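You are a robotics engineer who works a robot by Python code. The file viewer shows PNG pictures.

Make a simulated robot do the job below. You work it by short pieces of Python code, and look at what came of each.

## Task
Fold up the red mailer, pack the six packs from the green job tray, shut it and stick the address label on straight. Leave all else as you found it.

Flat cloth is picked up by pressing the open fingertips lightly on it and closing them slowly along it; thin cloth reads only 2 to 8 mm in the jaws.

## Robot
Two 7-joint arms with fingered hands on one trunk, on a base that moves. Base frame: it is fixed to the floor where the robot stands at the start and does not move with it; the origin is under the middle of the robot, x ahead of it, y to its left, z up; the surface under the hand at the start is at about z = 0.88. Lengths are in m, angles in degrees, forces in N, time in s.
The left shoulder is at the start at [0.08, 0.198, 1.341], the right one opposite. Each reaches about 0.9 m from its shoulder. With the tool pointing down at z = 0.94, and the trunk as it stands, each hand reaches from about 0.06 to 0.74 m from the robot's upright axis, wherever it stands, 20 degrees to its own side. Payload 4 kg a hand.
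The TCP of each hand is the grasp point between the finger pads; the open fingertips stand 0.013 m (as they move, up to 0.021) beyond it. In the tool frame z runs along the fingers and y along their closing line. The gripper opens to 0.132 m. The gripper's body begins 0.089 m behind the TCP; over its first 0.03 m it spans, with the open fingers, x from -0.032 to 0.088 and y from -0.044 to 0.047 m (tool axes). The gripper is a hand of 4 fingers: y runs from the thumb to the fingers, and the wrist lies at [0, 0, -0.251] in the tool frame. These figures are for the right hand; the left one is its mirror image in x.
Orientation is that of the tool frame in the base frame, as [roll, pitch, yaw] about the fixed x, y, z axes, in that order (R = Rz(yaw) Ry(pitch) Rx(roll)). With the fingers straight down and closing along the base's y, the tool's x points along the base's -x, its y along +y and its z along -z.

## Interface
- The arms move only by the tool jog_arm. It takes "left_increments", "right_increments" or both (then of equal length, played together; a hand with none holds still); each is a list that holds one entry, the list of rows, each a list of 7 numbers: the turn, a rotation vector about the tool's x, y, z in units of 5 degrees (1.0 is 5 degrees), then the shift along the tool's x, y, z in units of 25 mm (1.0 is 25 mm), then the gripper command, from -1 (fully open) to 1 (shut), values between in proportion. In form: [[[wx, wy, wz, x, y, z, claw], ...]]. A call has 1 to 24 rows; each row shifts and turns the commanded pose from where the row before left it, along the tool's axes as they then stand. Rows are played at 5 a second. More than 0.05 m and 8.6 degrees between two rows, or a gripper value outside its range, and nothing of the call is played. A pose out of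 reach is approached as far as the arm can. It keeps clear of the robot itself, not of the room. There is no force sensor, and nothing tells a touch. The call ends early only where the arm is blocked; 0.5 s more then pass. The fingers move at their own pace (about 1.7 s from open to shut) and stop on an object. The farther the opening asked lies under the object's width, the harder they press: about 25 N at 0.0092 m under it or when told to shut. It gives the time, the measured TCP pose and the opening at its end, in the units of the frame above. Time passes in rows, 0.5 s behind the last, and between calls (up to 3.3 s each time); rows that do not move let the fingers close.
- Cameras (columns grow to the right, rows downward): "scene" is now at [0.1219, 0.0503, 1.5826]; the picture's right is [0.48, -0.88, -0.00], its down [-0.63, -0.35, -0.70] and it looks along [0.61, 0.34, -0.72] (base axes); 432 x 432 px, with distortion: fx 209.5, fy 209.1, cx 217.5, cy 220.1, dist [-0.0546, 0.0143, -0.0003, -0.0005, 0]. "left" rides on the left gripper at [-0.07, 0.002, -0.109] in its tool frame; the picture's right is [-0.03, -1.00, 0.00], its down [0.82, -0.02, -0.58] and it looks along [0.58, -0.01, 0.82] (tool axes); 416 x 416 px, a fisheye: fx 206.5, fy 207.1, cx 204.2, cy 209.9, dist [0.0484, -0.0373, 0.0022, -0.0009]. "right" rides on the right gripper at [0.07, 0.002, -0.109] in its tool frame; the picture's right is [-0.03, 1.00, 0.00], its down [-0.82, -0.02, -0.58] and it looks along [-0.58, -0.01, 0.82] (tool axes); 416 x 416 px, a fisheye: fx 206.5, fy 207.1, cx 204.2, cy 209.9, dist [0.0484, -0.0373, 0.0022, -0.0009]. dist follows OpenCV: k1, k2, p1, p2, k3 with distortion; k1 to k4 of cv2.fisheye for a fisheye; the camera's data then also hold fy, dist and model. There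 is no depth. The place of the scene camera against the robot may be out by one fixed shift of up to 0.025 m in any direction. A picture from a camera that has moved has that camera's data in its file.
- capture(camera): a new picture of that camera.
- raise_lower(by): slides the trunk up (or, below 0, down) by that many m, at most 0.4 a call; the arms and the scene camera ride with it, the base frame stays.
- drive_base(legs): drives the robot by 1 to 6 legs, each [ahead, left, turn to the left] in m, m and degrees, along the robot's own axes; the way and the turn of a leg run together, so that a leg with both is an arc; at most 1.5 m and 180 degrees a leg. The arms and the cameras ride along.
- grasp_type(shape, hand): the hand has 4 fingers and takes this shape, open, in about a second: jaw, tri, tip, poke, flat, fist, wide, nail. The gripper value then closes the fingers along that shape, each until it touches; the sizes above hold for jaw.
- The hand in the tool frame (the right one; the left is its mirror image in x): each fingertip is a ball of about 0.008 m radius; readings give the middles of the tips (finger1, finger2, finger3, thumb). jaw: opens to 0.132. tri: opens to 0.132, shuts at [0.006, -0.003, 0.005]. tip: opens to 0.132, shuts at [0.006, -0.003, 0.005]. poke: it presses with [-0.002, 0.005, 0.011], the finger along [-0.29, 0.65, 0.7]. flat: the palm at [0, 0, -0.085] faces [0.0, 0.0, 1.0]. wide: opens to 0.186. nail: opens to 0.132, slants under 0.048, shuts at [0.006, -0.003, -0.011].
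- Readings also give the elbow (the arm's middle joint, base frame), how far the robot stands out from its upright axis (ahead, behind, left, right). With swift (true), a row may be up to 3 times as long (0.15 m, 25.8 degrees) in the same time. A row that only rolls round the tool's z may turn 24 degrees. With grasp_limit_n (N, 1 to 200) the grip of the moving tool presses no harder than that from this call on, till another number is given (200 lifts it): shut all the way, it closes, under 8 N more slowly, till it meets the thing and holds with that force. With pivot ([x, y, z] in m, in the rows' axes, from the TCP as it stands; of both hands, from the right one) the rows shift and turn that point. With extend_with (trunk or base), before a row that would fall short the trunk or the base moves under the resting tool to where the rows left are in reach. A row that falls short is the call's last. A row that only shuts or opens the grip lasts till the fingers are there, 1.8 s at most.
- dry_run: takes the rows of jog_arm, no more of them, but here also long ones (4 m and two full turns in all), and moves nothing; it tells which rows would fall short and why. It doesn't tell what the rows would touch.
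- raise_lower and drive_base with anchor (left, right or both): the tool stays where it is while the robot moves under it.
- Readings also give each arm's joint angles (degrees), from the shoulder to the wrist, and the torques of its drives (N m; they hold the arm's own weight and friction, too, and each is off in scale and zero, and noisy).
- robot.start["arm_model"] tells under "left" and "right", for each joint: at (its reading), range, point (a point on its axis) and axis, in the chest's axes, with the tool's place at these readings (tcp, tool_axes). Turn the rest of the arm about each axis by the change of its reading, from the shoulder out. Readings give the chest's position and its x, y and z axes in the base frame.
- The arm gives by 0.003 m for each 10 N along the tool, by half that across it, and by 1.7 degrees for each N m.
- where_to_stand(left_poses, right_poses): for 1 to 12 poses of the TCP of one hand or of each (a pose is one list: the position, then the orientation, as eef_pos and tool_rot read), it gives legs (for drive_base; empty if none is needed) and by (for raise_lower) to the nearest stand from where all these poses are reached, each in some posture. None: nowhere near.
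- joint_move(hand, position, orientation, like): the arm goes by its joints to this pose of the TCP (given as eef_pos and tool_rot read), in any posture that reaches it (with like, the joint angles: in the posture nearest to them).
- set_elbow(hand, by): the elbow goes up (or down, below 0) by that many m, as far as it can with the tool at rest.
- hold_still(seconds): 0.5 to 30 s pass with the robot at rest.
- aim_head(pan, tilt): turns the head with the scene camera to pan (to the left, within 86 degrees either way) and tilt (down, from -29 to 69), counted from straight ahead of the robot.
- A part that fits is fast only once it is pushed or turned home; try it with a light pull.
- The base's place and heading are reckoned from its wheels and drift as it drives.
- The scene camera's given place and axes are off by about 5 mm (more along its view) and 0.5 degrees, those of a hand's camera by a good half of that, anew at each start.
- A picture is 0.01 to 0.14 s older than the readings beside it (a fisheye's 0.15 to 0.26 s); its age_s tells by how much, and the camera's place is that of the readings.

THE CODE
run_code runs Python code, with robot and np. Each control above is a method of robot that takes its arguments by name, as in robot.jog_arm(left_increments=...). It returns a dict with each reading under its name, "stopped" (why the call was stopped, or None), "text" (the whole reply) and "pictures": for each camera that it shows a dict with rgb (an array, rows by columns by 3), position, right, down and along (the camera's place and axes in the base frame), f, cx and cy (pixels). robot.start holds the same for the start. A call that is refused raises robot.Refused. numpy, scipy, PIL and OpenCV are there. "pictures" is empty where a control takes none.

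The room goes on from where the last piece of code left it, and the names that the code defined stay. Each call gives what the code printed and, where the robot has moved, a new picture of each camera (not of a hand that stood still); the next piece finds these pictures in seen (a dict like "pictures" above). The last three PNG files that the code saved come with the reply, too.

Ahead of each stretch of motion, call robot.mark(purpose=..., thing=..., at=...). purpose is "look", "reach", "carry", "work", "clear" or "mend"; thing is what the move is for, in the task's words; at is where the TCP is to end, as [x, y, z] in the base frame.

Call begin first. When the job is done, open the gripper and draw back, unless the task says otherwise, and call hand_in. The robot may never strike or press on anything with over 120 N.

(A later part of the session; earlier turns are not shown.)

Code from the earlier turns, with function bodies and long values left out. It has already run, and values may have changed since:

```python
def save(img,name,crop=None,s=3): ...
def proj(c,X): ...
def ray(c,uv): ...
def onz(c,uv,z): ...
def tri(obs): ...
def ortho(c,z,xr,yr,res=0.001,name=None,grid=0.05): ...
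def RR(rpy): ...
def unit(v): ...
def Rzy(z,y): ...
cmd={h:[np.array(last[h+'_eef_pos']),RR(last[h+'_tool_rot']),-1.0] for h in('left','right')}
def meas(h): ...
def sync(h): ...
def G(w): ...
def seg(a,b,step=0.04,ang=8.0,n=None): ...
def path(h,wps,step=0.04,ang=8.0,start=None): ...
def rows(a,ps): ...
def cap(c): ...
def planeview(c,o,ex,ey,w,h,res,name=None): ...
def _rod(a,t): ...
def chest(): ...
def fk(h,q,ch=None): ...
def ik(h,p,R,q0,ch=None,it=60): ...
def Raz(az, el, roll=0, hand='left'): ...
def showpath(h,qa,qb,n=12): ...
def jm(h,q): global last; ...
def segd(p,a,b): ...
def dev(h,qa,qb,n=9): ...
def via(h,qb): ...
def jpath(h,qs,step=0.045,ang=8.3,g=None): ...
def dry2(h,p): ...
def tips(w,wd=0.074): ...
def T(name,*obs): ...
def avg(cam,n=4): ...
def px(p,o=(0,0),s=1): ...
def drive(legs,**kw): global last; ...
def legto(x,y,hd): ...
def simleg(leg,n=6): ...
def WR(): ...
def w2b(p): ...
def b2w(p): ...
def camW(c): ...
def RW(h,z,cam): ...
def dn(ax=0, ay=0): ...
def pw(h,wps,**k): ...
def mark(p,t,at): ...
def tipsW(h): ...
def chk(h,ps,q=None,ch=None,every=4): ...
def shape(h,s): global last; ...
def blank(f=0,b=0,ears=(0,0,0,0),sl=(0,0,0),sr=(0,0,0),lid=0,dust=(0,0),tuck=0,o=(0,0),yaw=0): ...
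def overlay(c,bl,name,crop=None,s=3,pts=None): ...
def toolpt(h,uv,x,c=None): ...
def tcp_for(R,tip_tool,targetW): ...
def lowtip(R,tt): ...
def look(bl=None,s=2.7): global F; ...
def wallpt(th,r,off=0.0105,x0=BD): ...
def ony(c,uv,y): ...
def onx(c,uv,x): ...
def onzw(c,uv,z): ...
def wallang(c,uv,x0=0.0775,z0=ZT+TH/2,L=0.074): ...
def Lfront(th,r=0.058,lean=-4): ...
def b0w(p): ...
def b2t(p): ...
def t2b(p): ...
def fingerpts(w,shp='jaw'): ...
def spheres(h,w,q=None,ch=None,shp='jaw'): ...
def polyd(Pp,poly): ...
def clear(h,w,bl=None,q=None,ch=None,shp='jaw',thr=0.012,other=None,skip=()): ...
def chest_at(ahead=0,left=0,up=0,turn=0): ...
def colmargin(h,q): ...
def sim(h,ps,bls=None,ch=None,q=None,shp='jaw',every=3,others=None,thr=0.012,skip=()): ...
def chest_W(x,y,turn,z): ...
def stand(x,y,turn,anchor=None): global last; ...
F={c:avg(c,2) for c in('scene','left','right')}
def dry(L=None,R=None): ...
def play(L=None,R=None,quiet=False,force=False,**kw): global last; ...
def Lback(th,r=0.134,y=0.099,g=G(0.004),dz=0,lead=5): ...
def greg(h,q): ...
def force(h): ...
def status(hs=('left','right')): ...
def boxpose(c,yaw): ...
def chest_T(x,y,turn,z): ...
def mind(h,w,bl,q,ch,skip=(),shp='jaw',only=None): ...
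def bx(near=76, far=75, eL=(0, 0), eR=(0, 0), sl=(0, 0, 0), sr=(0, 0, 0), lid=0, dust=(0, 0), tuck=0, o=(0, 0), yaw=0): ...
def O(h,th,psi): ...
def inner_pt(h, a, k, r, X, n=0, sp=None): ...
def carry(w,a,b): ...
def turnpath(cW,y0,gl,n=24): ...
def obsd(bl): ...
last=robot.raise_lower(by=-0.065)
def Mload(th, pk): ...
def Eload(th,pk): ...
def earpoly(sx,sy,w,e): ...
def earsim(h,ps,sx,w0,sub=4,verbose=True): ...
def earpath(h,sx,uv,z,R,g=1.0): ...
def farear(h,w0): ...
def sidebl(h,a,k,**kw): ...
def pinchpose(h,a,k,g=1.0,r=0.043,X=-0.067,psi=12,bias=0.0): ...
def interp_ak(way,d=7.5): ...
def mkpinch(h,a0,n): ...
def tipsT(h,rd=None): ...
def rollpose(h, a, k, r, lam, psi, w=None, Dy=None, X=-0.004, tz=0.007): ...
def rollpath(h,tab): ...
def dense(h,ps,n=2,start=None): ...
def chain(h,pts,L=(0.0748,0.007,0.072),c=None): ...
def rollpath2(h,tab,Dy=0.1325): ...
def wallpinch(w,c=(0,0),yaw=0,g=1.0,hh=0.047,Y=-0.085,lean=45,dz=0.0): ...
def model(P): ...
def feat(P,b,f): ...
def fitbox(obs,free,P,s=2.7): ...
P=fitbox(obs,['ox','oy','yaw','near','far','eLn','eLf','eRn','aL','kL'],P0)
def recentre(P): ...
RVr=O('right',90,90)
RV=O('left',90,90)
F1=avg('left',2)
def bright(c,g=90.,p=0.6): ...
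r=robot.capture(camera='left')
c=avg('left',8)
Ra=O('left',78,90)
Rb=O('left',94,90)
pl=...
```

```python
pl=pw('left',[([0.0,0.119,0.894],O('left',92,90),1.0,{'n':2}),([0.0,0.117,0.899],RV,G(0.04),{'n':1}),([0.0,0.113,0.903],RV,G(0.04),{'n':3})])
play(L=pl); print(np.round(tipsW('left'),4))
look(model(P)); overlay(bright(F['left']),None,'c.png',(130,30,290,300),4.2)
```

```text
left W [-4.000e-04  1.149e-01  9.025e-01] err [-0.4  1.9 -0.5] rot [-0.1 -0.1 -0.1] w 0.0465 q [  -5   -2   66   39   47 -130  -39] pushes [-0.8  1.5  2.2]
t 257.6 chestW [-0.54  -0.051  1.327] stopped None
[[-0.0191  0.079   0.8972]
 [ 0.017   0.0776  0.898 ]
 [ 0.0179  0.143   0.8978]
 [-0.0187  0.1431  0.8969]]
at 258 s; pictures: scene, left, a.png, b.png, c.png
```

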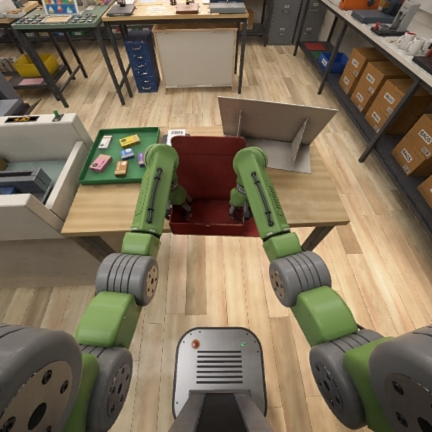

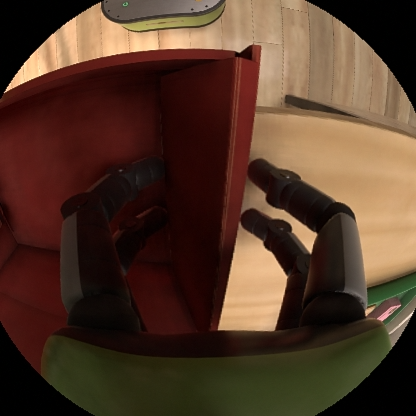

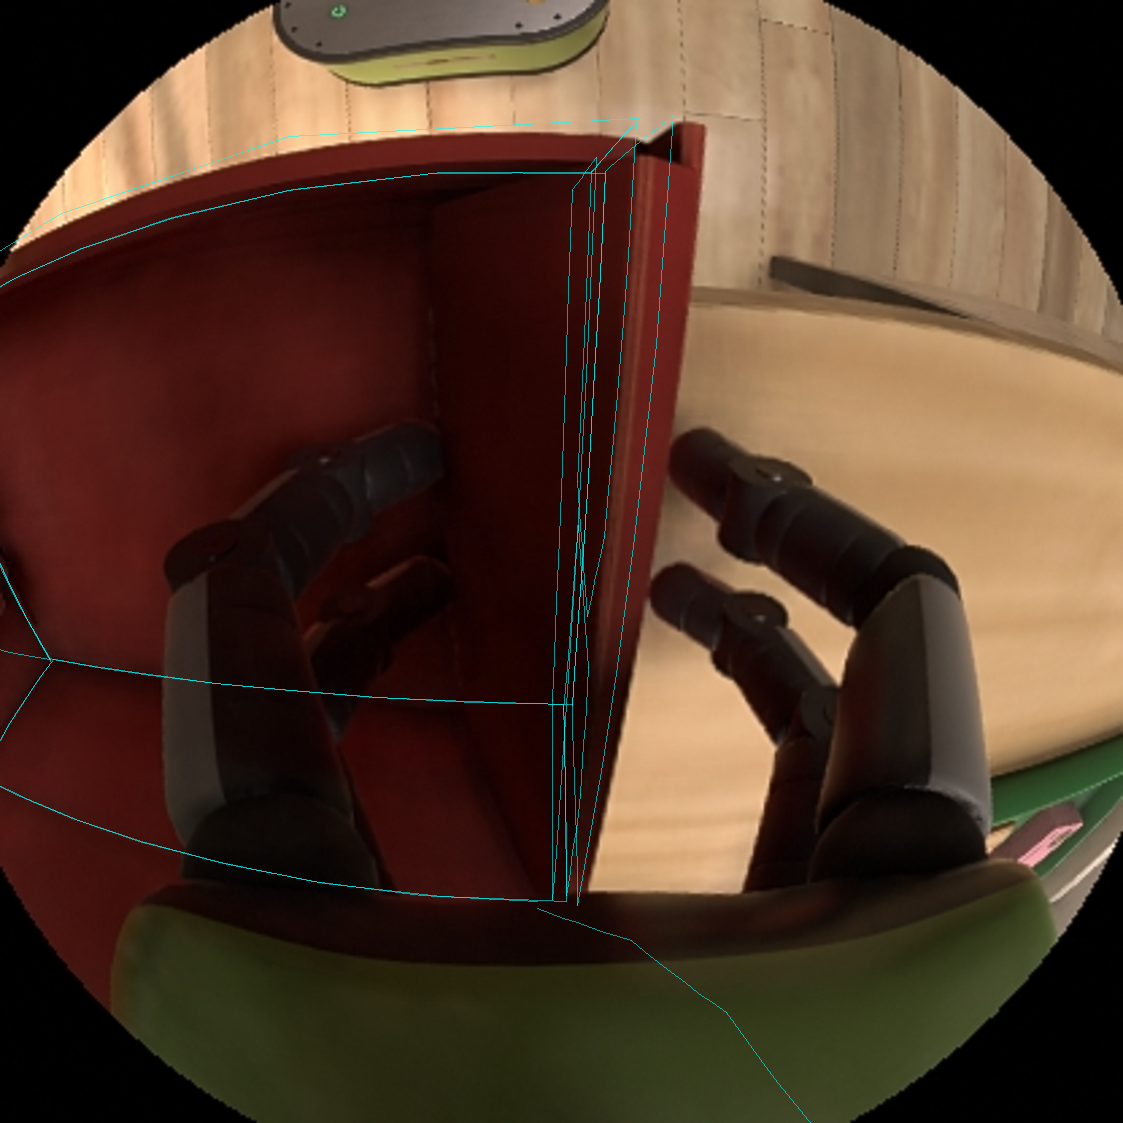

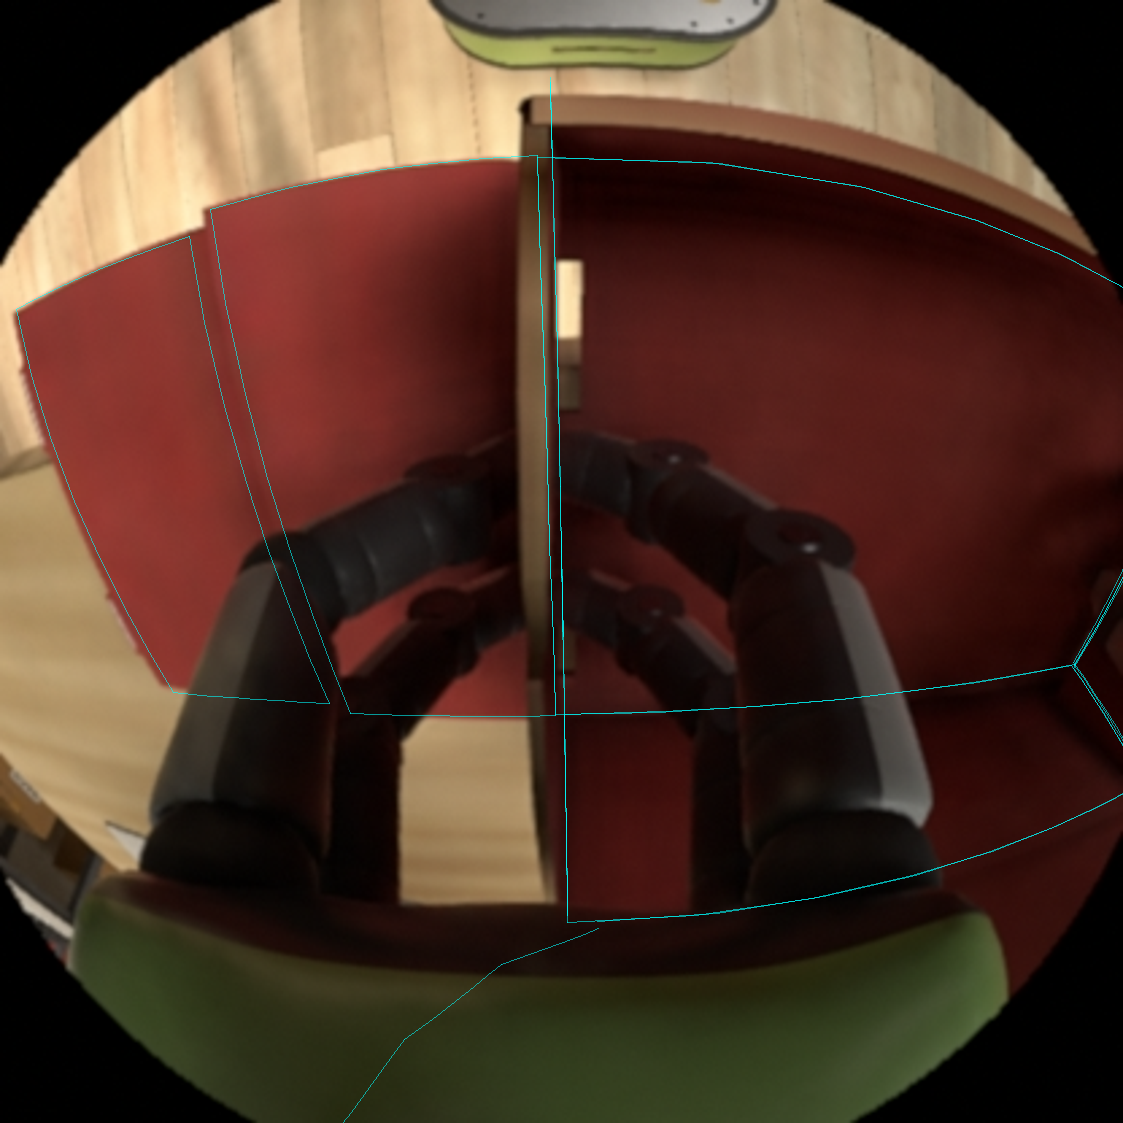

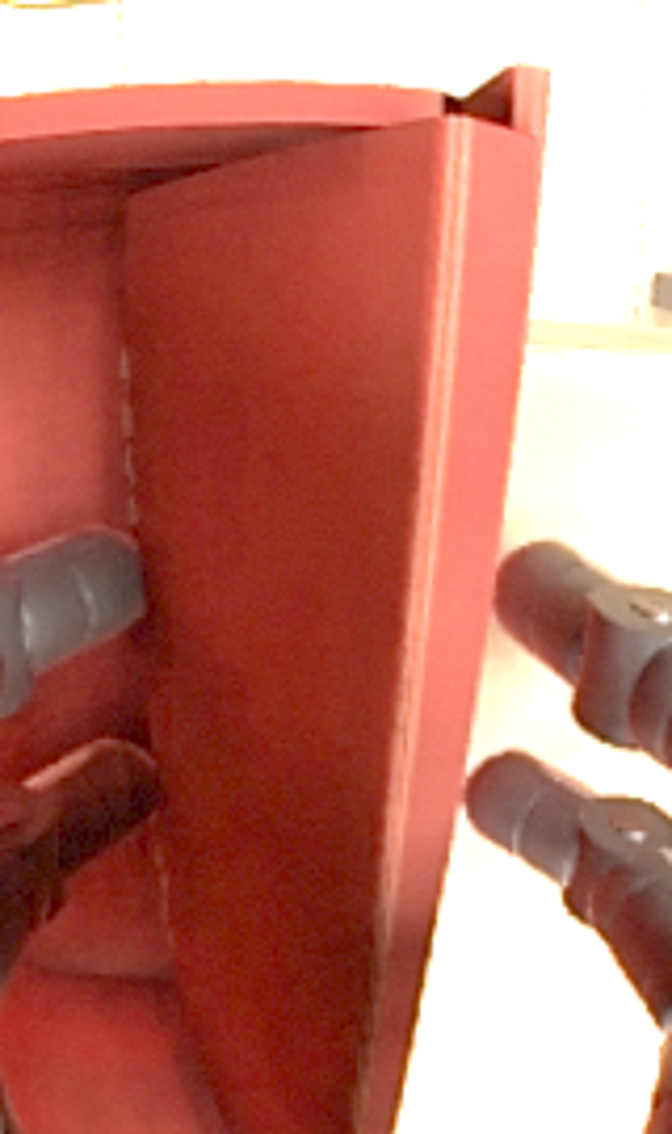

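```python
RLs=O('left',75,90)
Lsq=[w2b([0.02,0.1205,0.906]),RLs,G(0.012)]
qL=ik('left',Lsq[0],Lsq[1],np.array(last['left_joint angles']))[0]; SL=spheres('left',Lsq,qL)[0]
b=bx(90,90,eL=(90,90),eR=(90,90),sl=(90,90,90))
print(np.round(qL),clear('left',Lsq,b,qL))
for th,psi in((25,88),(30,88),(35,88)):
    Rp=O('right',th,psi)
    S,N=spheres('right',[w2b([0,0,0]),Rp,1.0]); Sw=b2w(S[:,:3])
    print(th,[(round(p[1],3),round(p[2]-r,4)) for p,r,n in zip(Sw,S[:,3],N) if p[2]<0.0 and p[0]>0.005])
    w=[w2b([-0.04,0.122,0.972]),Rp,1.0]; q,e,a=ik('right',w[0],w[1],np.array(last['right_joint angles']))
    print(np.round(q),e,a,clear('right',w,b,q,other=SL,thr=0.03))
```

```text
[   4.    5.   62.   34.   60. -127.  -47.] ['tip-base 11', 'tip-frontearR 7', 'tip-backearR 4', 'tip-outerR 1', 'tip-innerR 2', 'tip-table 10']
25 [(np.float64(-0.072), np.float64(-0.0146)), (np.float64(-0.06), np.float64(-0.0245)), (np.float64(-0.048), np.float64(-0.0237)), (np.float64(-0.037), np.float64(-0.0229)), (np.float64(-0.025), np.float64(-0.0221)), (np.float64(-0.016), np.float64(-0.0206)), (np.float64(-0.008), np.float64(-0.0191)), (np.float64(0.001), np.float64(-0.0176))]
[-18.  -6.  53.  52.  87. -89. -48.] 8.624724954389575e-05 0.018885191581969094 ['mid-front 11', 'dist-frontearR 3', 'tip-outerR 0', 'dist-innerR -2', 'dist-OTHER 3']
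30 [(np.float64(-0.061), np.float64(-0.0192)), (np.float64(-0.049), np.float64(-0.0195)), (np.float64(-0.038), np.float64(-0.0197)), (np.float64(-0.026), np.float64(-0.0199)), (np.float64(-0.017), np.float64(-0.0191)), (np.float64(-0.009), np.float64(-0.0184)), (np.float64(-0.0), np.float64(-0.0176))]
[-19.  -6.  55.  52.  82. -91. -43.] 2.076093499507881e-05 0.00582253012319978 ['mid-front 13', 'tip-frontearR 4', 'tip-outerR -1', 'dist-innerR -1', 'dist-OTHER 2']
35 [(np.float64(-0.061), np.float64(-0.0139)), (np.float64(-0.05), np.float64(-0.0151)), (np.float64(-0.038), np.float64(-0.0164)), (np.float64(-0.026), np.float64(-0.0176)), (np.float64(-0.018), np.float64(-0.0176)), (np.float64(-0.01), np.float64(-0.0176)), (np.float64(-0.001), np.float64(-0.0176))]
[-21.  -5.  56.  52.  78. -94. -38.] 2.7415512844728147e-06 0.001118134396625365 ['dist-front 15', 'tip-frontearR 4', 'tip-outerR -1', 'dist-innerR 0', 'dist-OTHER 2']
at 258 s; pictures: none, as the robot has not moved
```

```python
pl=pw('left',[([0.012,0.116,0.908],O('left',83,90),G(0.028),{'n':2}),([0.025,0.1205,0.906],RLs,G(0.008),{'n':3}),(None,None,1.0,{'n':1}),(None,None,1.0,{'n':1})])
mark('work','left inner wall of the mailer',b2w(pl[-1][0]))
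play(L=pl); print(np.round(tipsW('left'),4))
Rp=O('right',25,88)
pr=pw('right',[([0.0,-0.122,0.90],RVr,G(0.03),{'n':2}),([0.0,-0.12,0.985],O('right',84,90),None,{'n':3}),([-0.03,-0.02,1.005],O('right',50,89),1.0,{'n':5}),([-0.045,0.085,0.995],Rp,1.0,{'n':4}),([-0.045,0.119,0.985],Rp,1.0,{'n':2})])
SL=spheres('left',[*meas('left'),G(0.012)],np.array(last['left_joint angles']))[0]
sim('right',pr[5:],b,every=4,others=[SL])
mark('reach','left inner wall of the mailer',b2w(pr[-1][0]))
play(R=pr,grasp_limit_n=200); status(('left',)); print(np.round(tipsW('right'),4))
look(model(P))
```

```text
left W [0.0244 0.1215 0.9044] err [-0.6  1.  -1.6] rot [0.1 0.  0.1] w 0.0244 q [   4    5   62   34   60 -126  -47] pushes [2.  6.1 1.7]
t 260.2 chestW [-0.543 -0.051  1.33 ] stopped None
[[0.0064 0.1084 0.9071]
 [0.0424 0.1057 0.9059]
 [0.0429 0.1262 0.905 ]
 [0.0064 0.1282 0.9051]]
r 0 [-0.006 -0.1    0.989] [ -10   -1   75   39   68 -141  -19]   
r 4 [-0.03  -0.02   1.005] [  -8  -11   74   48   83 -124  -27]   
r 8 [-0.045  0.085  0.995] [-13 -12  60  52  91 -95 -45]   
r 10 [-0.045  0.119  0.985] [-18  -9  57  50  87 -89 -47]   dist-innerR 11 | dist-OTHER 6
right W [-0.0473  0.1192  0.9871] err [-2.3  0.2  2.1] rot [-0.   0.   0.2] w 0.0002 q [-18 -12  62  49  87 -89 -47] pushes [ 0.2  0.6 -0.5]
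t 264.6 chestW [-0.538 -0.053  1.328] stopped None
left W [0.0251 0.1215 0.9041] err [ 0.1  1.  -1.9] rot [0.2 0.1 0.2] w 0.0246 q [   4    5   62   34   60 -127  -47] pushes [ 0.5 -0.1  1. ]
t 264.6 chestW [-0.538 -0.053  1.328] stopped None
[[-0.0663  0.127   0.9908]
 [-0.0296  0.125   0.9901]
 [-0.0291  0.1209  0.9807]
 [-0.065   0.1226  0.982 ]]
at 265 s; pictures: scene, right, left, a.png, b.png, c.png
```

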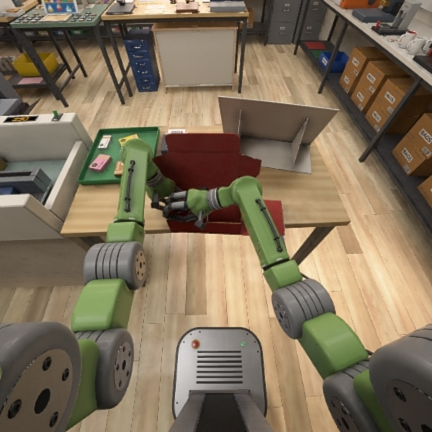

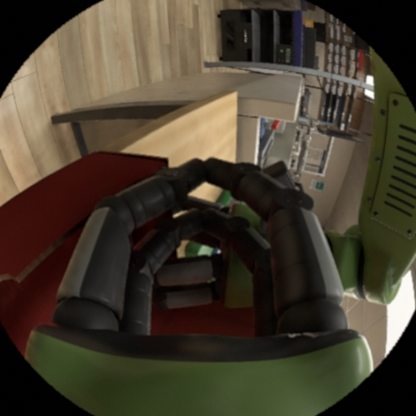

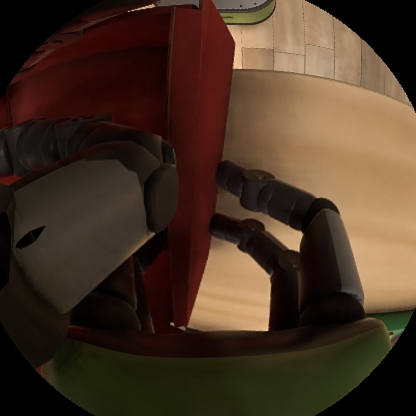

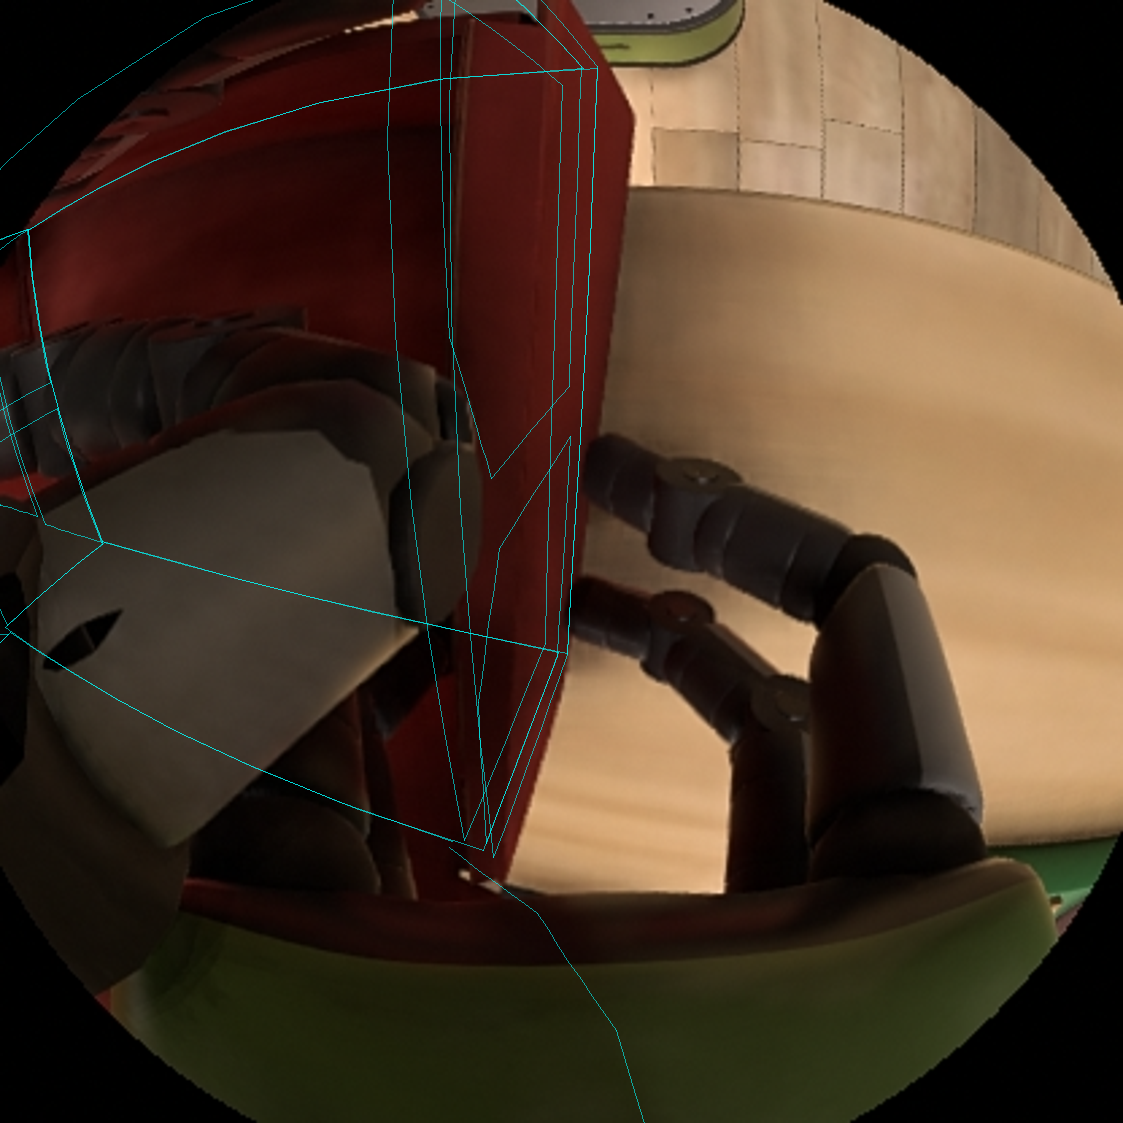

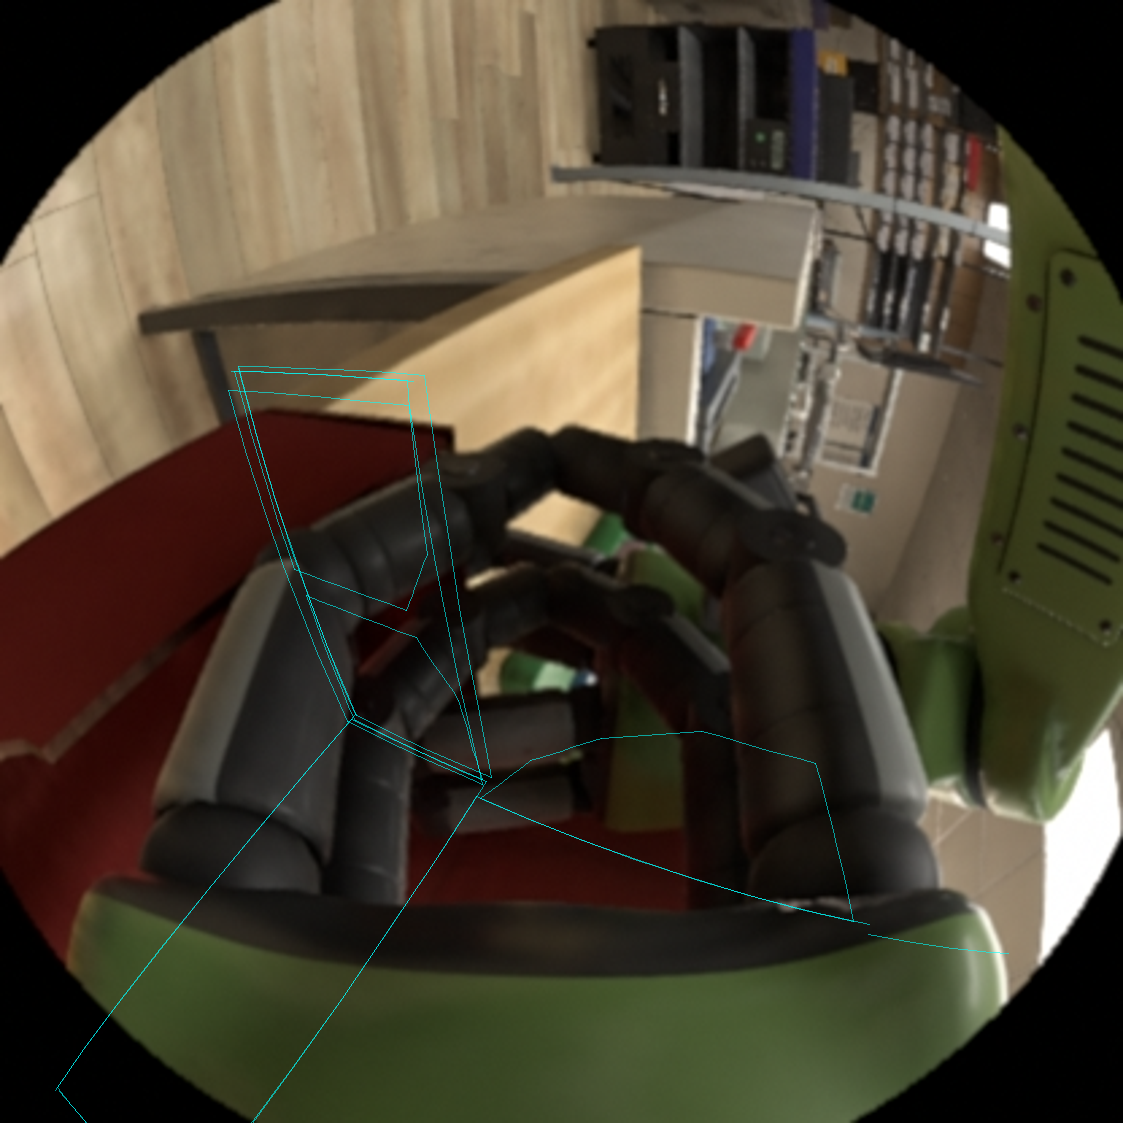

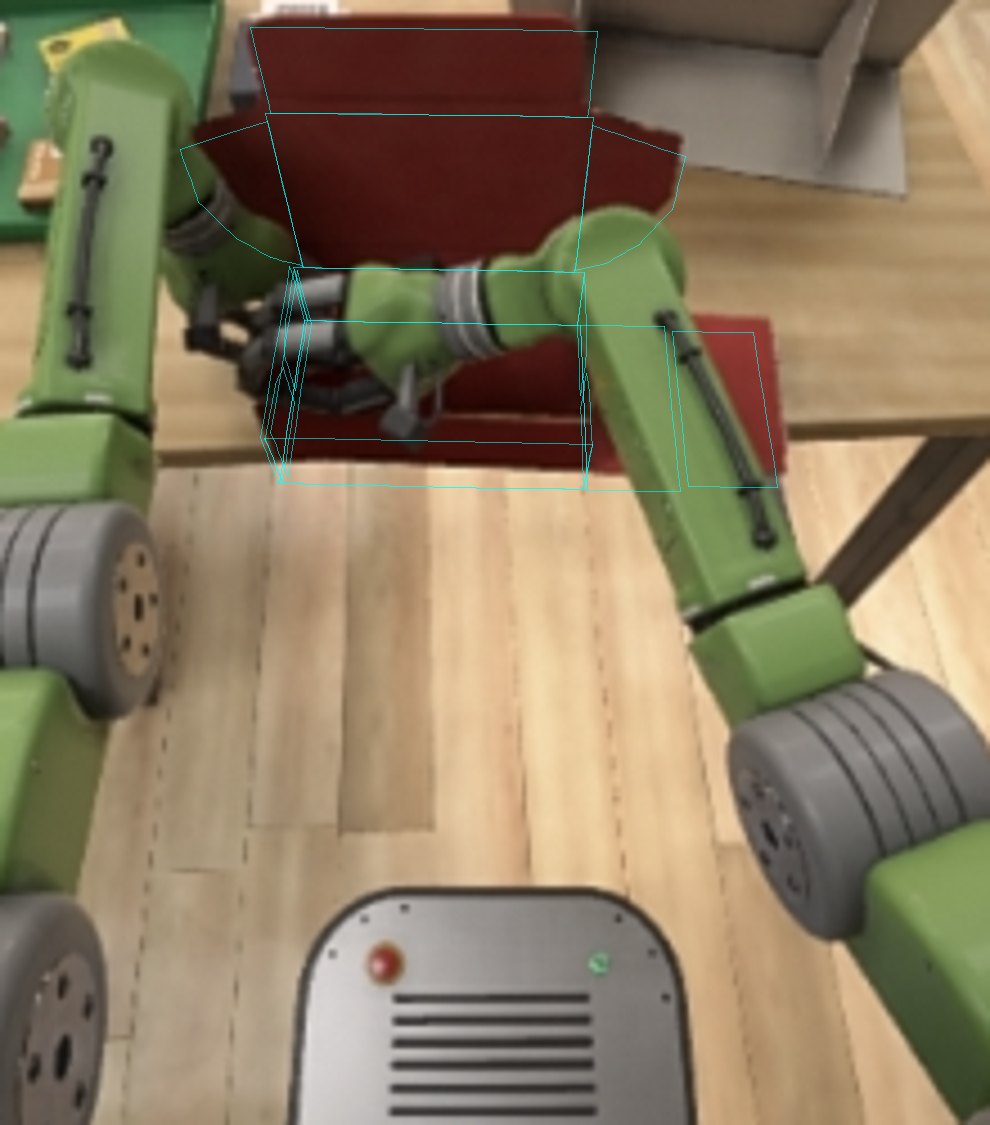

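```python
def triw(obs,s=2.7):
    X,r=tri([(camW(F[c]),px(p,s=s)) for c,p in obs]); return np.round(X,4),r
print('foot',triw([('left',(634,120)),('right',(262,410))]))
print('top',triw([('left',(552,-8)),('right',(452,428))]))
for z in(0.955,0.96,0.965):
    print(z,[np.round(onzw(F['left'],px(p,s=2.7),z),4) for p in((463,100),(457,300),(470,800),(543,100),(535,300),(505,800))])
print([np.round(onzw(F['left'],px(p,s=2.7),0.884),4) for p in((634,120),(600,400),(565,680))])
print(camW(F['left'])['position'])
overlay(bright(F['left'],110),None,'a.png',(100,0,300,340),3.3)
```

```text
foot (array([-0.0671,  0.1297,  0.8798]), [array([-2.6,  3.4]), array([ 0.8, -2.9])])
top (array([-0.0675,  0.132 ,  0.9552]), [array([-4.9,  6.8]), array([ 1.4, -3.2])])
0.955 [array([-0.058 ,  0.1247,  0.955 ]), array([-0.037,  0.124,  0.955]), array([0.0553, 0.1195, 0.955 ]), array([-0.0575,  0.1327,  0.955 ]), array([-0.0373,  0.1324,  0.955 ]), array([0.0515, 0.1271, 0.955 ])]
0.96 [array([-0.0569,  0.1269,  0.96  ]), array([-0.0378,  0.1262,  0.96  ]), array([0.0462, 0.1221, 0.96  ]), array([-0.0564,  0.1341,  0.96  ]), array([-0.0381,  0.1338,  0.96  ]), array([0.0427, 0.1291, 0.96  ])]
0.965 [array([-0.0557,  0.129 ,  0.965 ]), array([-0.0386,  0.1285,  0.965 ]), array([0.037 , 0.1248, 0.965 ]), array([-0.0553,  0.1355,  0.965 ]), array([-0.0388,  0.1353,  0.965 ]), array([0.0338, 0.131 , 0.965 ])]
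[array([-0.0686,  0.1317,  0.884 ]), array([-0.0044,  0.128 ,  0.884 ]), array([0.0901, 0.1234, 0.884 ])]
[-0.04539804  0.14840026  1.0098    ]
at 265 s; pictures: a.png
```

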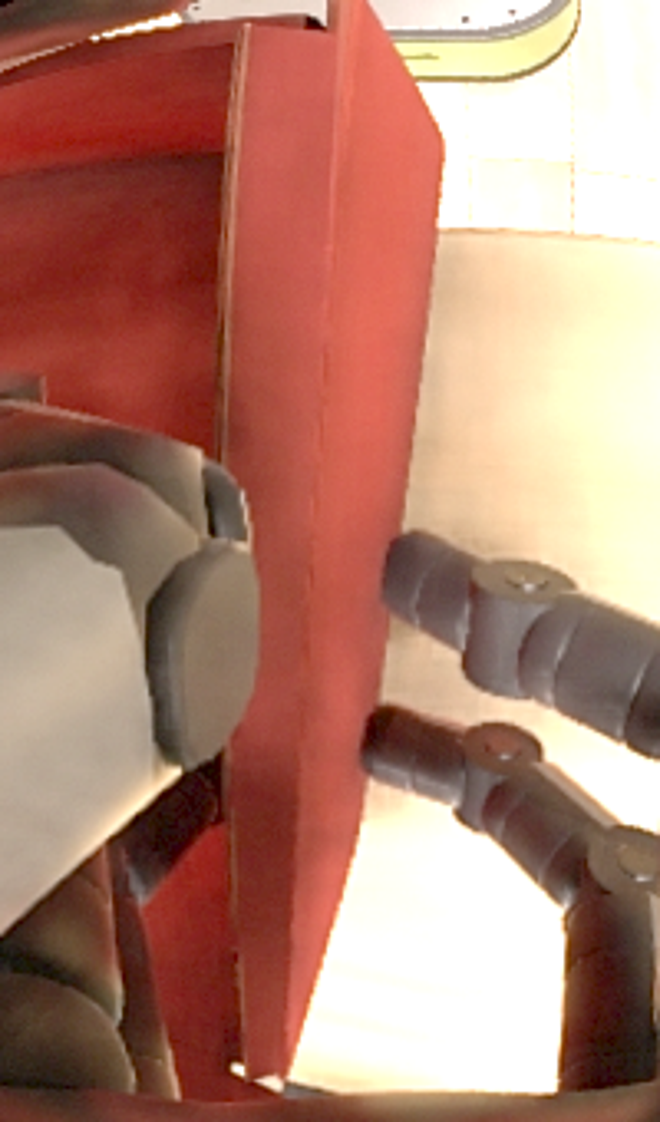

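```python
pr=pw('right',[([-0.037,0.124,0.982],Rp,1.0,{'n':1}),([-0.037,0.1245,0.956],Rp,1.0,{'n':5})])
mark('work','left inner wall of the mailer',b2w(pr[-1][0]))
play(R=pr); status(('left',)); print(np.round(tipsW('right'),4)); F1=avg('left',3)
play(L=[list(cmd['left'])]*3,grasp_limit_n=8); status(('right',)); print(np.round(tipsW('left'),4)); print(np.round(tipsW('right'),4))
look(None); overlay(bright(F['left'],110),None,'a.png',(100,0,300,340),3.3); overlay(bright(F1,110),None,'c.png',(100,0,300,340),3.3)
```

```text
right W [-0.038   0.1255  0.9689] err [-1.   1.  12.9] rot [ 0.7 -0.5  0.1] w 0.0002 q [-18  -8  57  46  87 -86 -52] pushes [  3.9   3.6 -19.4]
t 266.1 chestW [-0.54  -0.052  1.33 ] stopped None
left W [0.0252 0.1225 0.904 ] err [ 0.2  2.  -2. ] rot [0.2 0.  0.2] w 0.0246 q [   4    5   61   34   60 -126  -47] pushes [-3.3 -1.3  6.5]
t 266.1 chestW [-0.54  -0.052  1.33 ] stopped None
[[-0.0565  0.1342  0.9755]
 [-0.0196  0.1348  0.9752]
 [-0.0199  0.1267  0.971 ]
 [-0.0558  0.1286  0.9684]]
left W [0.0243 0.1228 0.9069] err [-0.7  2.3  0.9] rot [ 0.1 -0.1  0.2] w 0.018 q [   4    5   62   34   60 -126  -47] pushes [-1.1 -1.4 -0.7]
t 267.2 chestW [-0.54  -0.053  1.328] stopped None
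right W [-0.0378  0.1251  0.9684] err [-0.8  0.6 12.4] rot [ 0.6 -0.4  0. ] w 0.0002 q [-18  -8  57  46  87 -86 -52] pushes [  1.9   4.7 -18.1]
t 267.2 chestW [-0.54  -0.053  1.328] stopped None
[[0.0059 0.1094 0.9084]
 [0.0423 0.1076 0.9085]
 [0.0419 0.1288 0.9044]
 [0.0056 0.132  0.9013]]
[[-0.0563  0.1338  0.975 ]
 [-0.0195  0.1344  0.9746]
 [-0.0197  0.1263  0.9705]
 [-0.0557  0.1282  0.9679]]
at 267 s; pictures: scene, right, left, b.png, a.png, c.png
```

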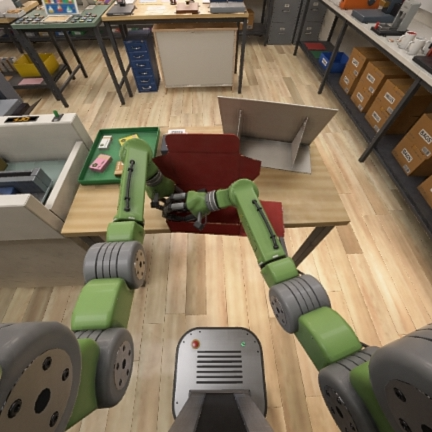

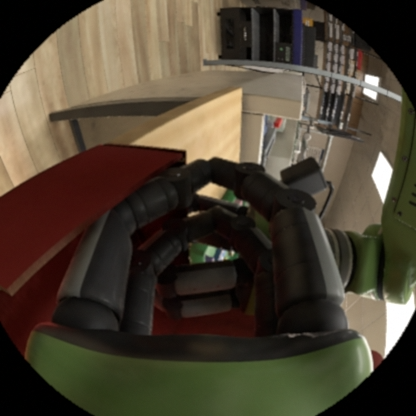

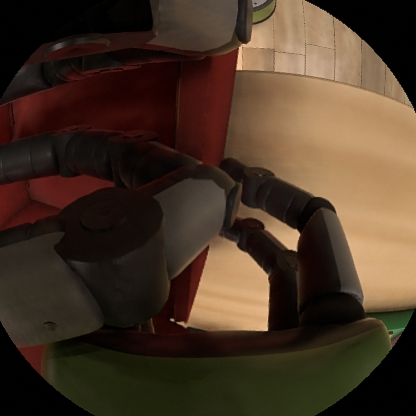

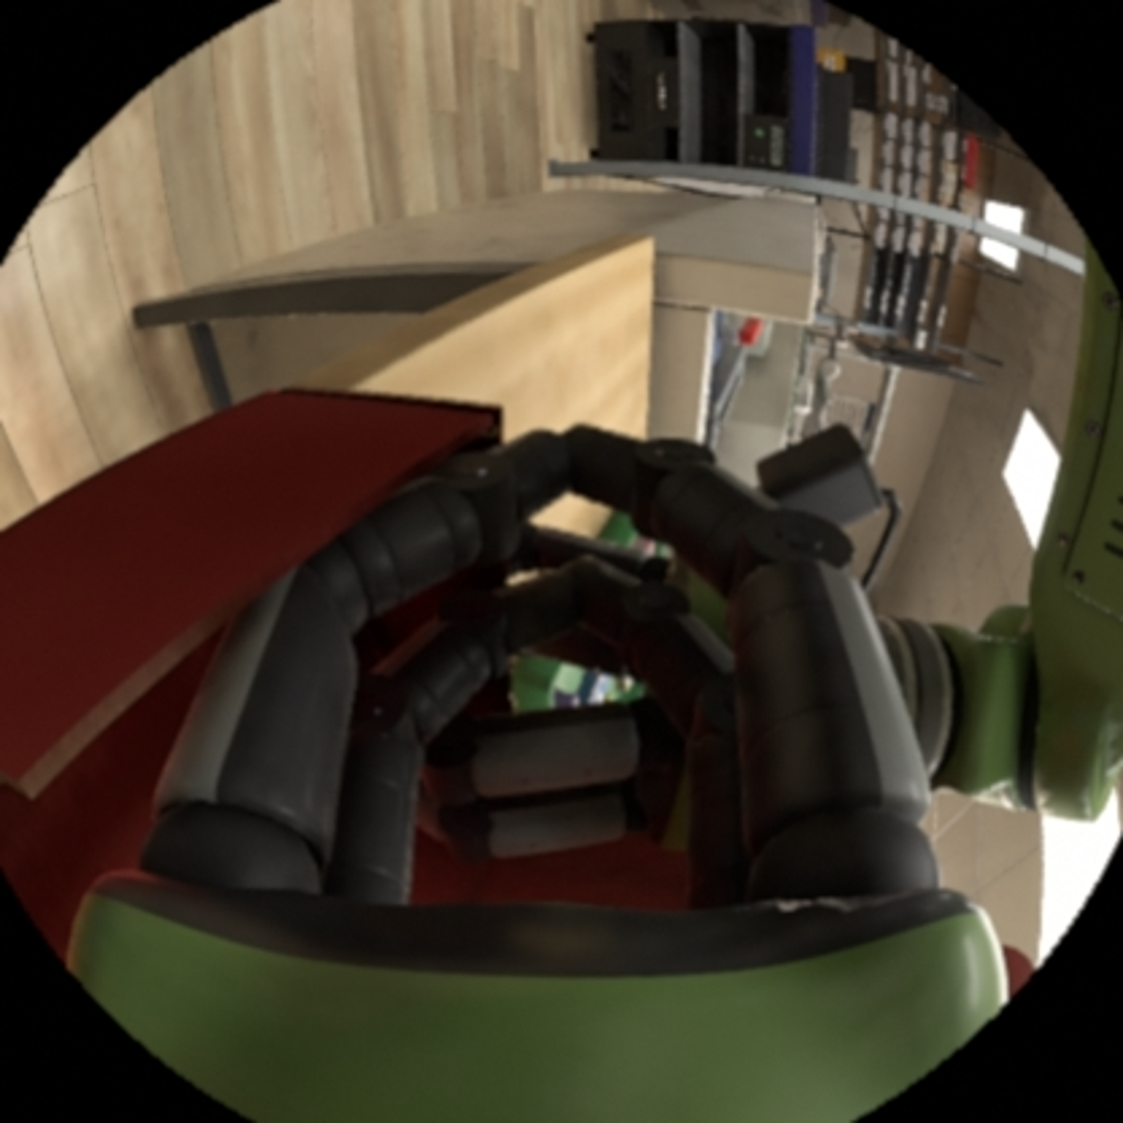

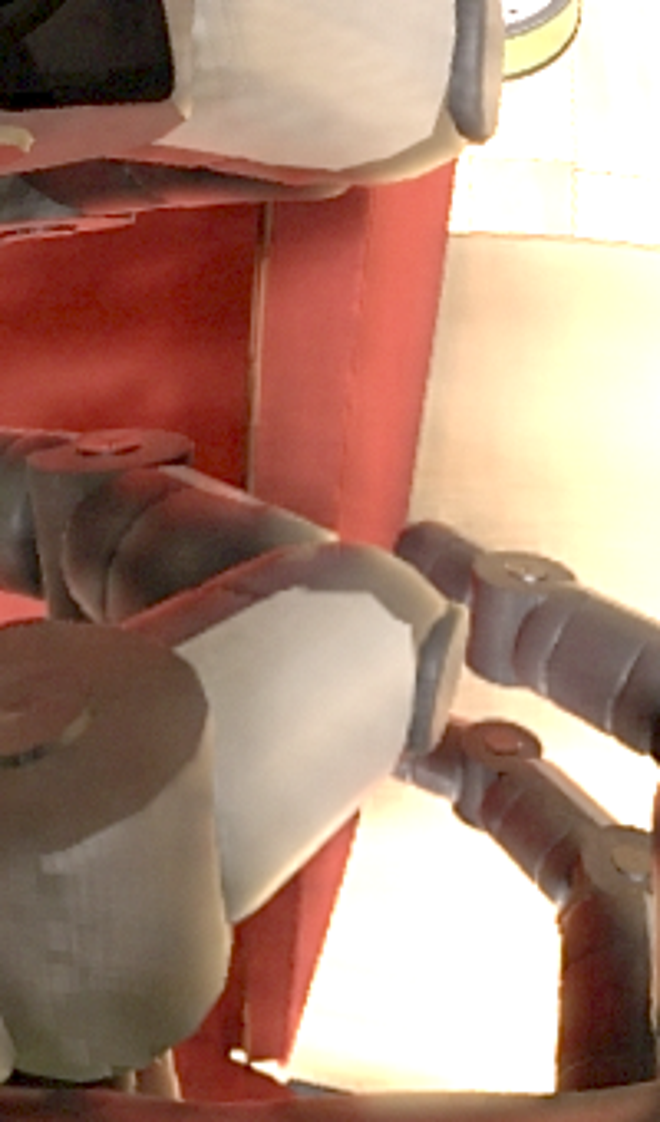

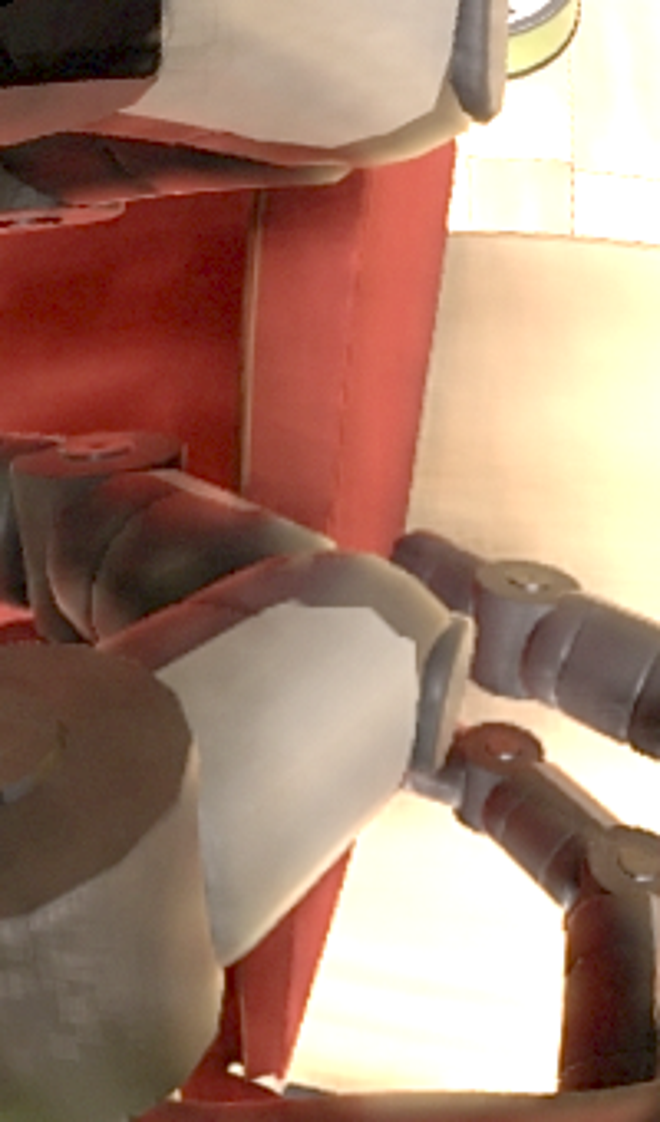

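```python
pr=pw('right',[([-0.036,0.1245,0.9465],Rp,1.0,{'n':3}),(None,None,1.0,{'n':2})])
play(R=pr); status(('left',)); print(np.round(tipsW('right'),4)); print(np.round(tipsW('left'),4))
pl=pw('left',[([0.025,0.117,0.908],RLs,G(0.03),{'n':1}),(None,None,None,{'n':3})])
play(L=pl); status(('right',)); print(np.round(tipsW('left'),4))
look(None); overlay(bright(F['left'],110),None,'a.png',(100,0,300,340),3.3)
```

```text
right W [-0.0359  0.1241  0.9642] err [ 0.1 -0.4 17.7] rot [ 1.  -0.7 -0.1] w 0.0002 q [-18  -7  56  46  88 -86 -53] pushes [  6.9   4.3 -28.4]
t 268.5 chestW [-0.543 -0.053  1.329] stopped None
left W [0.0239 0.1233 0.907 ] err [-1.1  2.8  1. ] rot [ 0.2 -0.1  0.2] w 0.0169 q [   4    6   61   33   60 -126  -47] pushes [-4.3 -3.6  1. ]
t 268.5 chestW [-0.543 -0.053  1.329] stopped None
[[-0.0542  0.1345  0.9716]
 [-0.0176  0.1343  0.9728]
 [-0.0179  0.1263  0.9686]
 [-0.0546  0.1271  0.9654]]
[[0.0055 0.1099 0.9084]
 [0.0419 0.108  0.9086]
 [0.0415 0.1293 0.9045]
 [0.0054 0.1322 0.9022]]
left W [0.0246 0.1189 0.9081] err [-0.4  1.9  0.1] rot [ 0.  -0.1  0.2] w 0.0306 q [   3    6   62   33   60 -127  -46] pushes [-0.8 -0.2  0.4]
t 270.4 chestW [-0.544 -0.054  1.328] stopped None
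right W [-0.0356  0.1236  0.9638] err [ 0.4 -0.9 17.3] rot [ 1.  -0.7 -0.2] w 0.0002 q [-18  -7  56  46  88 -86 -53] pushes [  5.4   3.8 -26.8]
t 270.4 chestW [-0.544 -0.054  1.328] stopped None
[[0.0065 0.0952 0.9093]
 [0.0425 0.096  0.9092]
 [0.0425 0.1402 0.8977]
 [0.0068 0.1402 0.8971]]
at 270 s; pictures: scene, right, left, b.png, c.png, a.png
```

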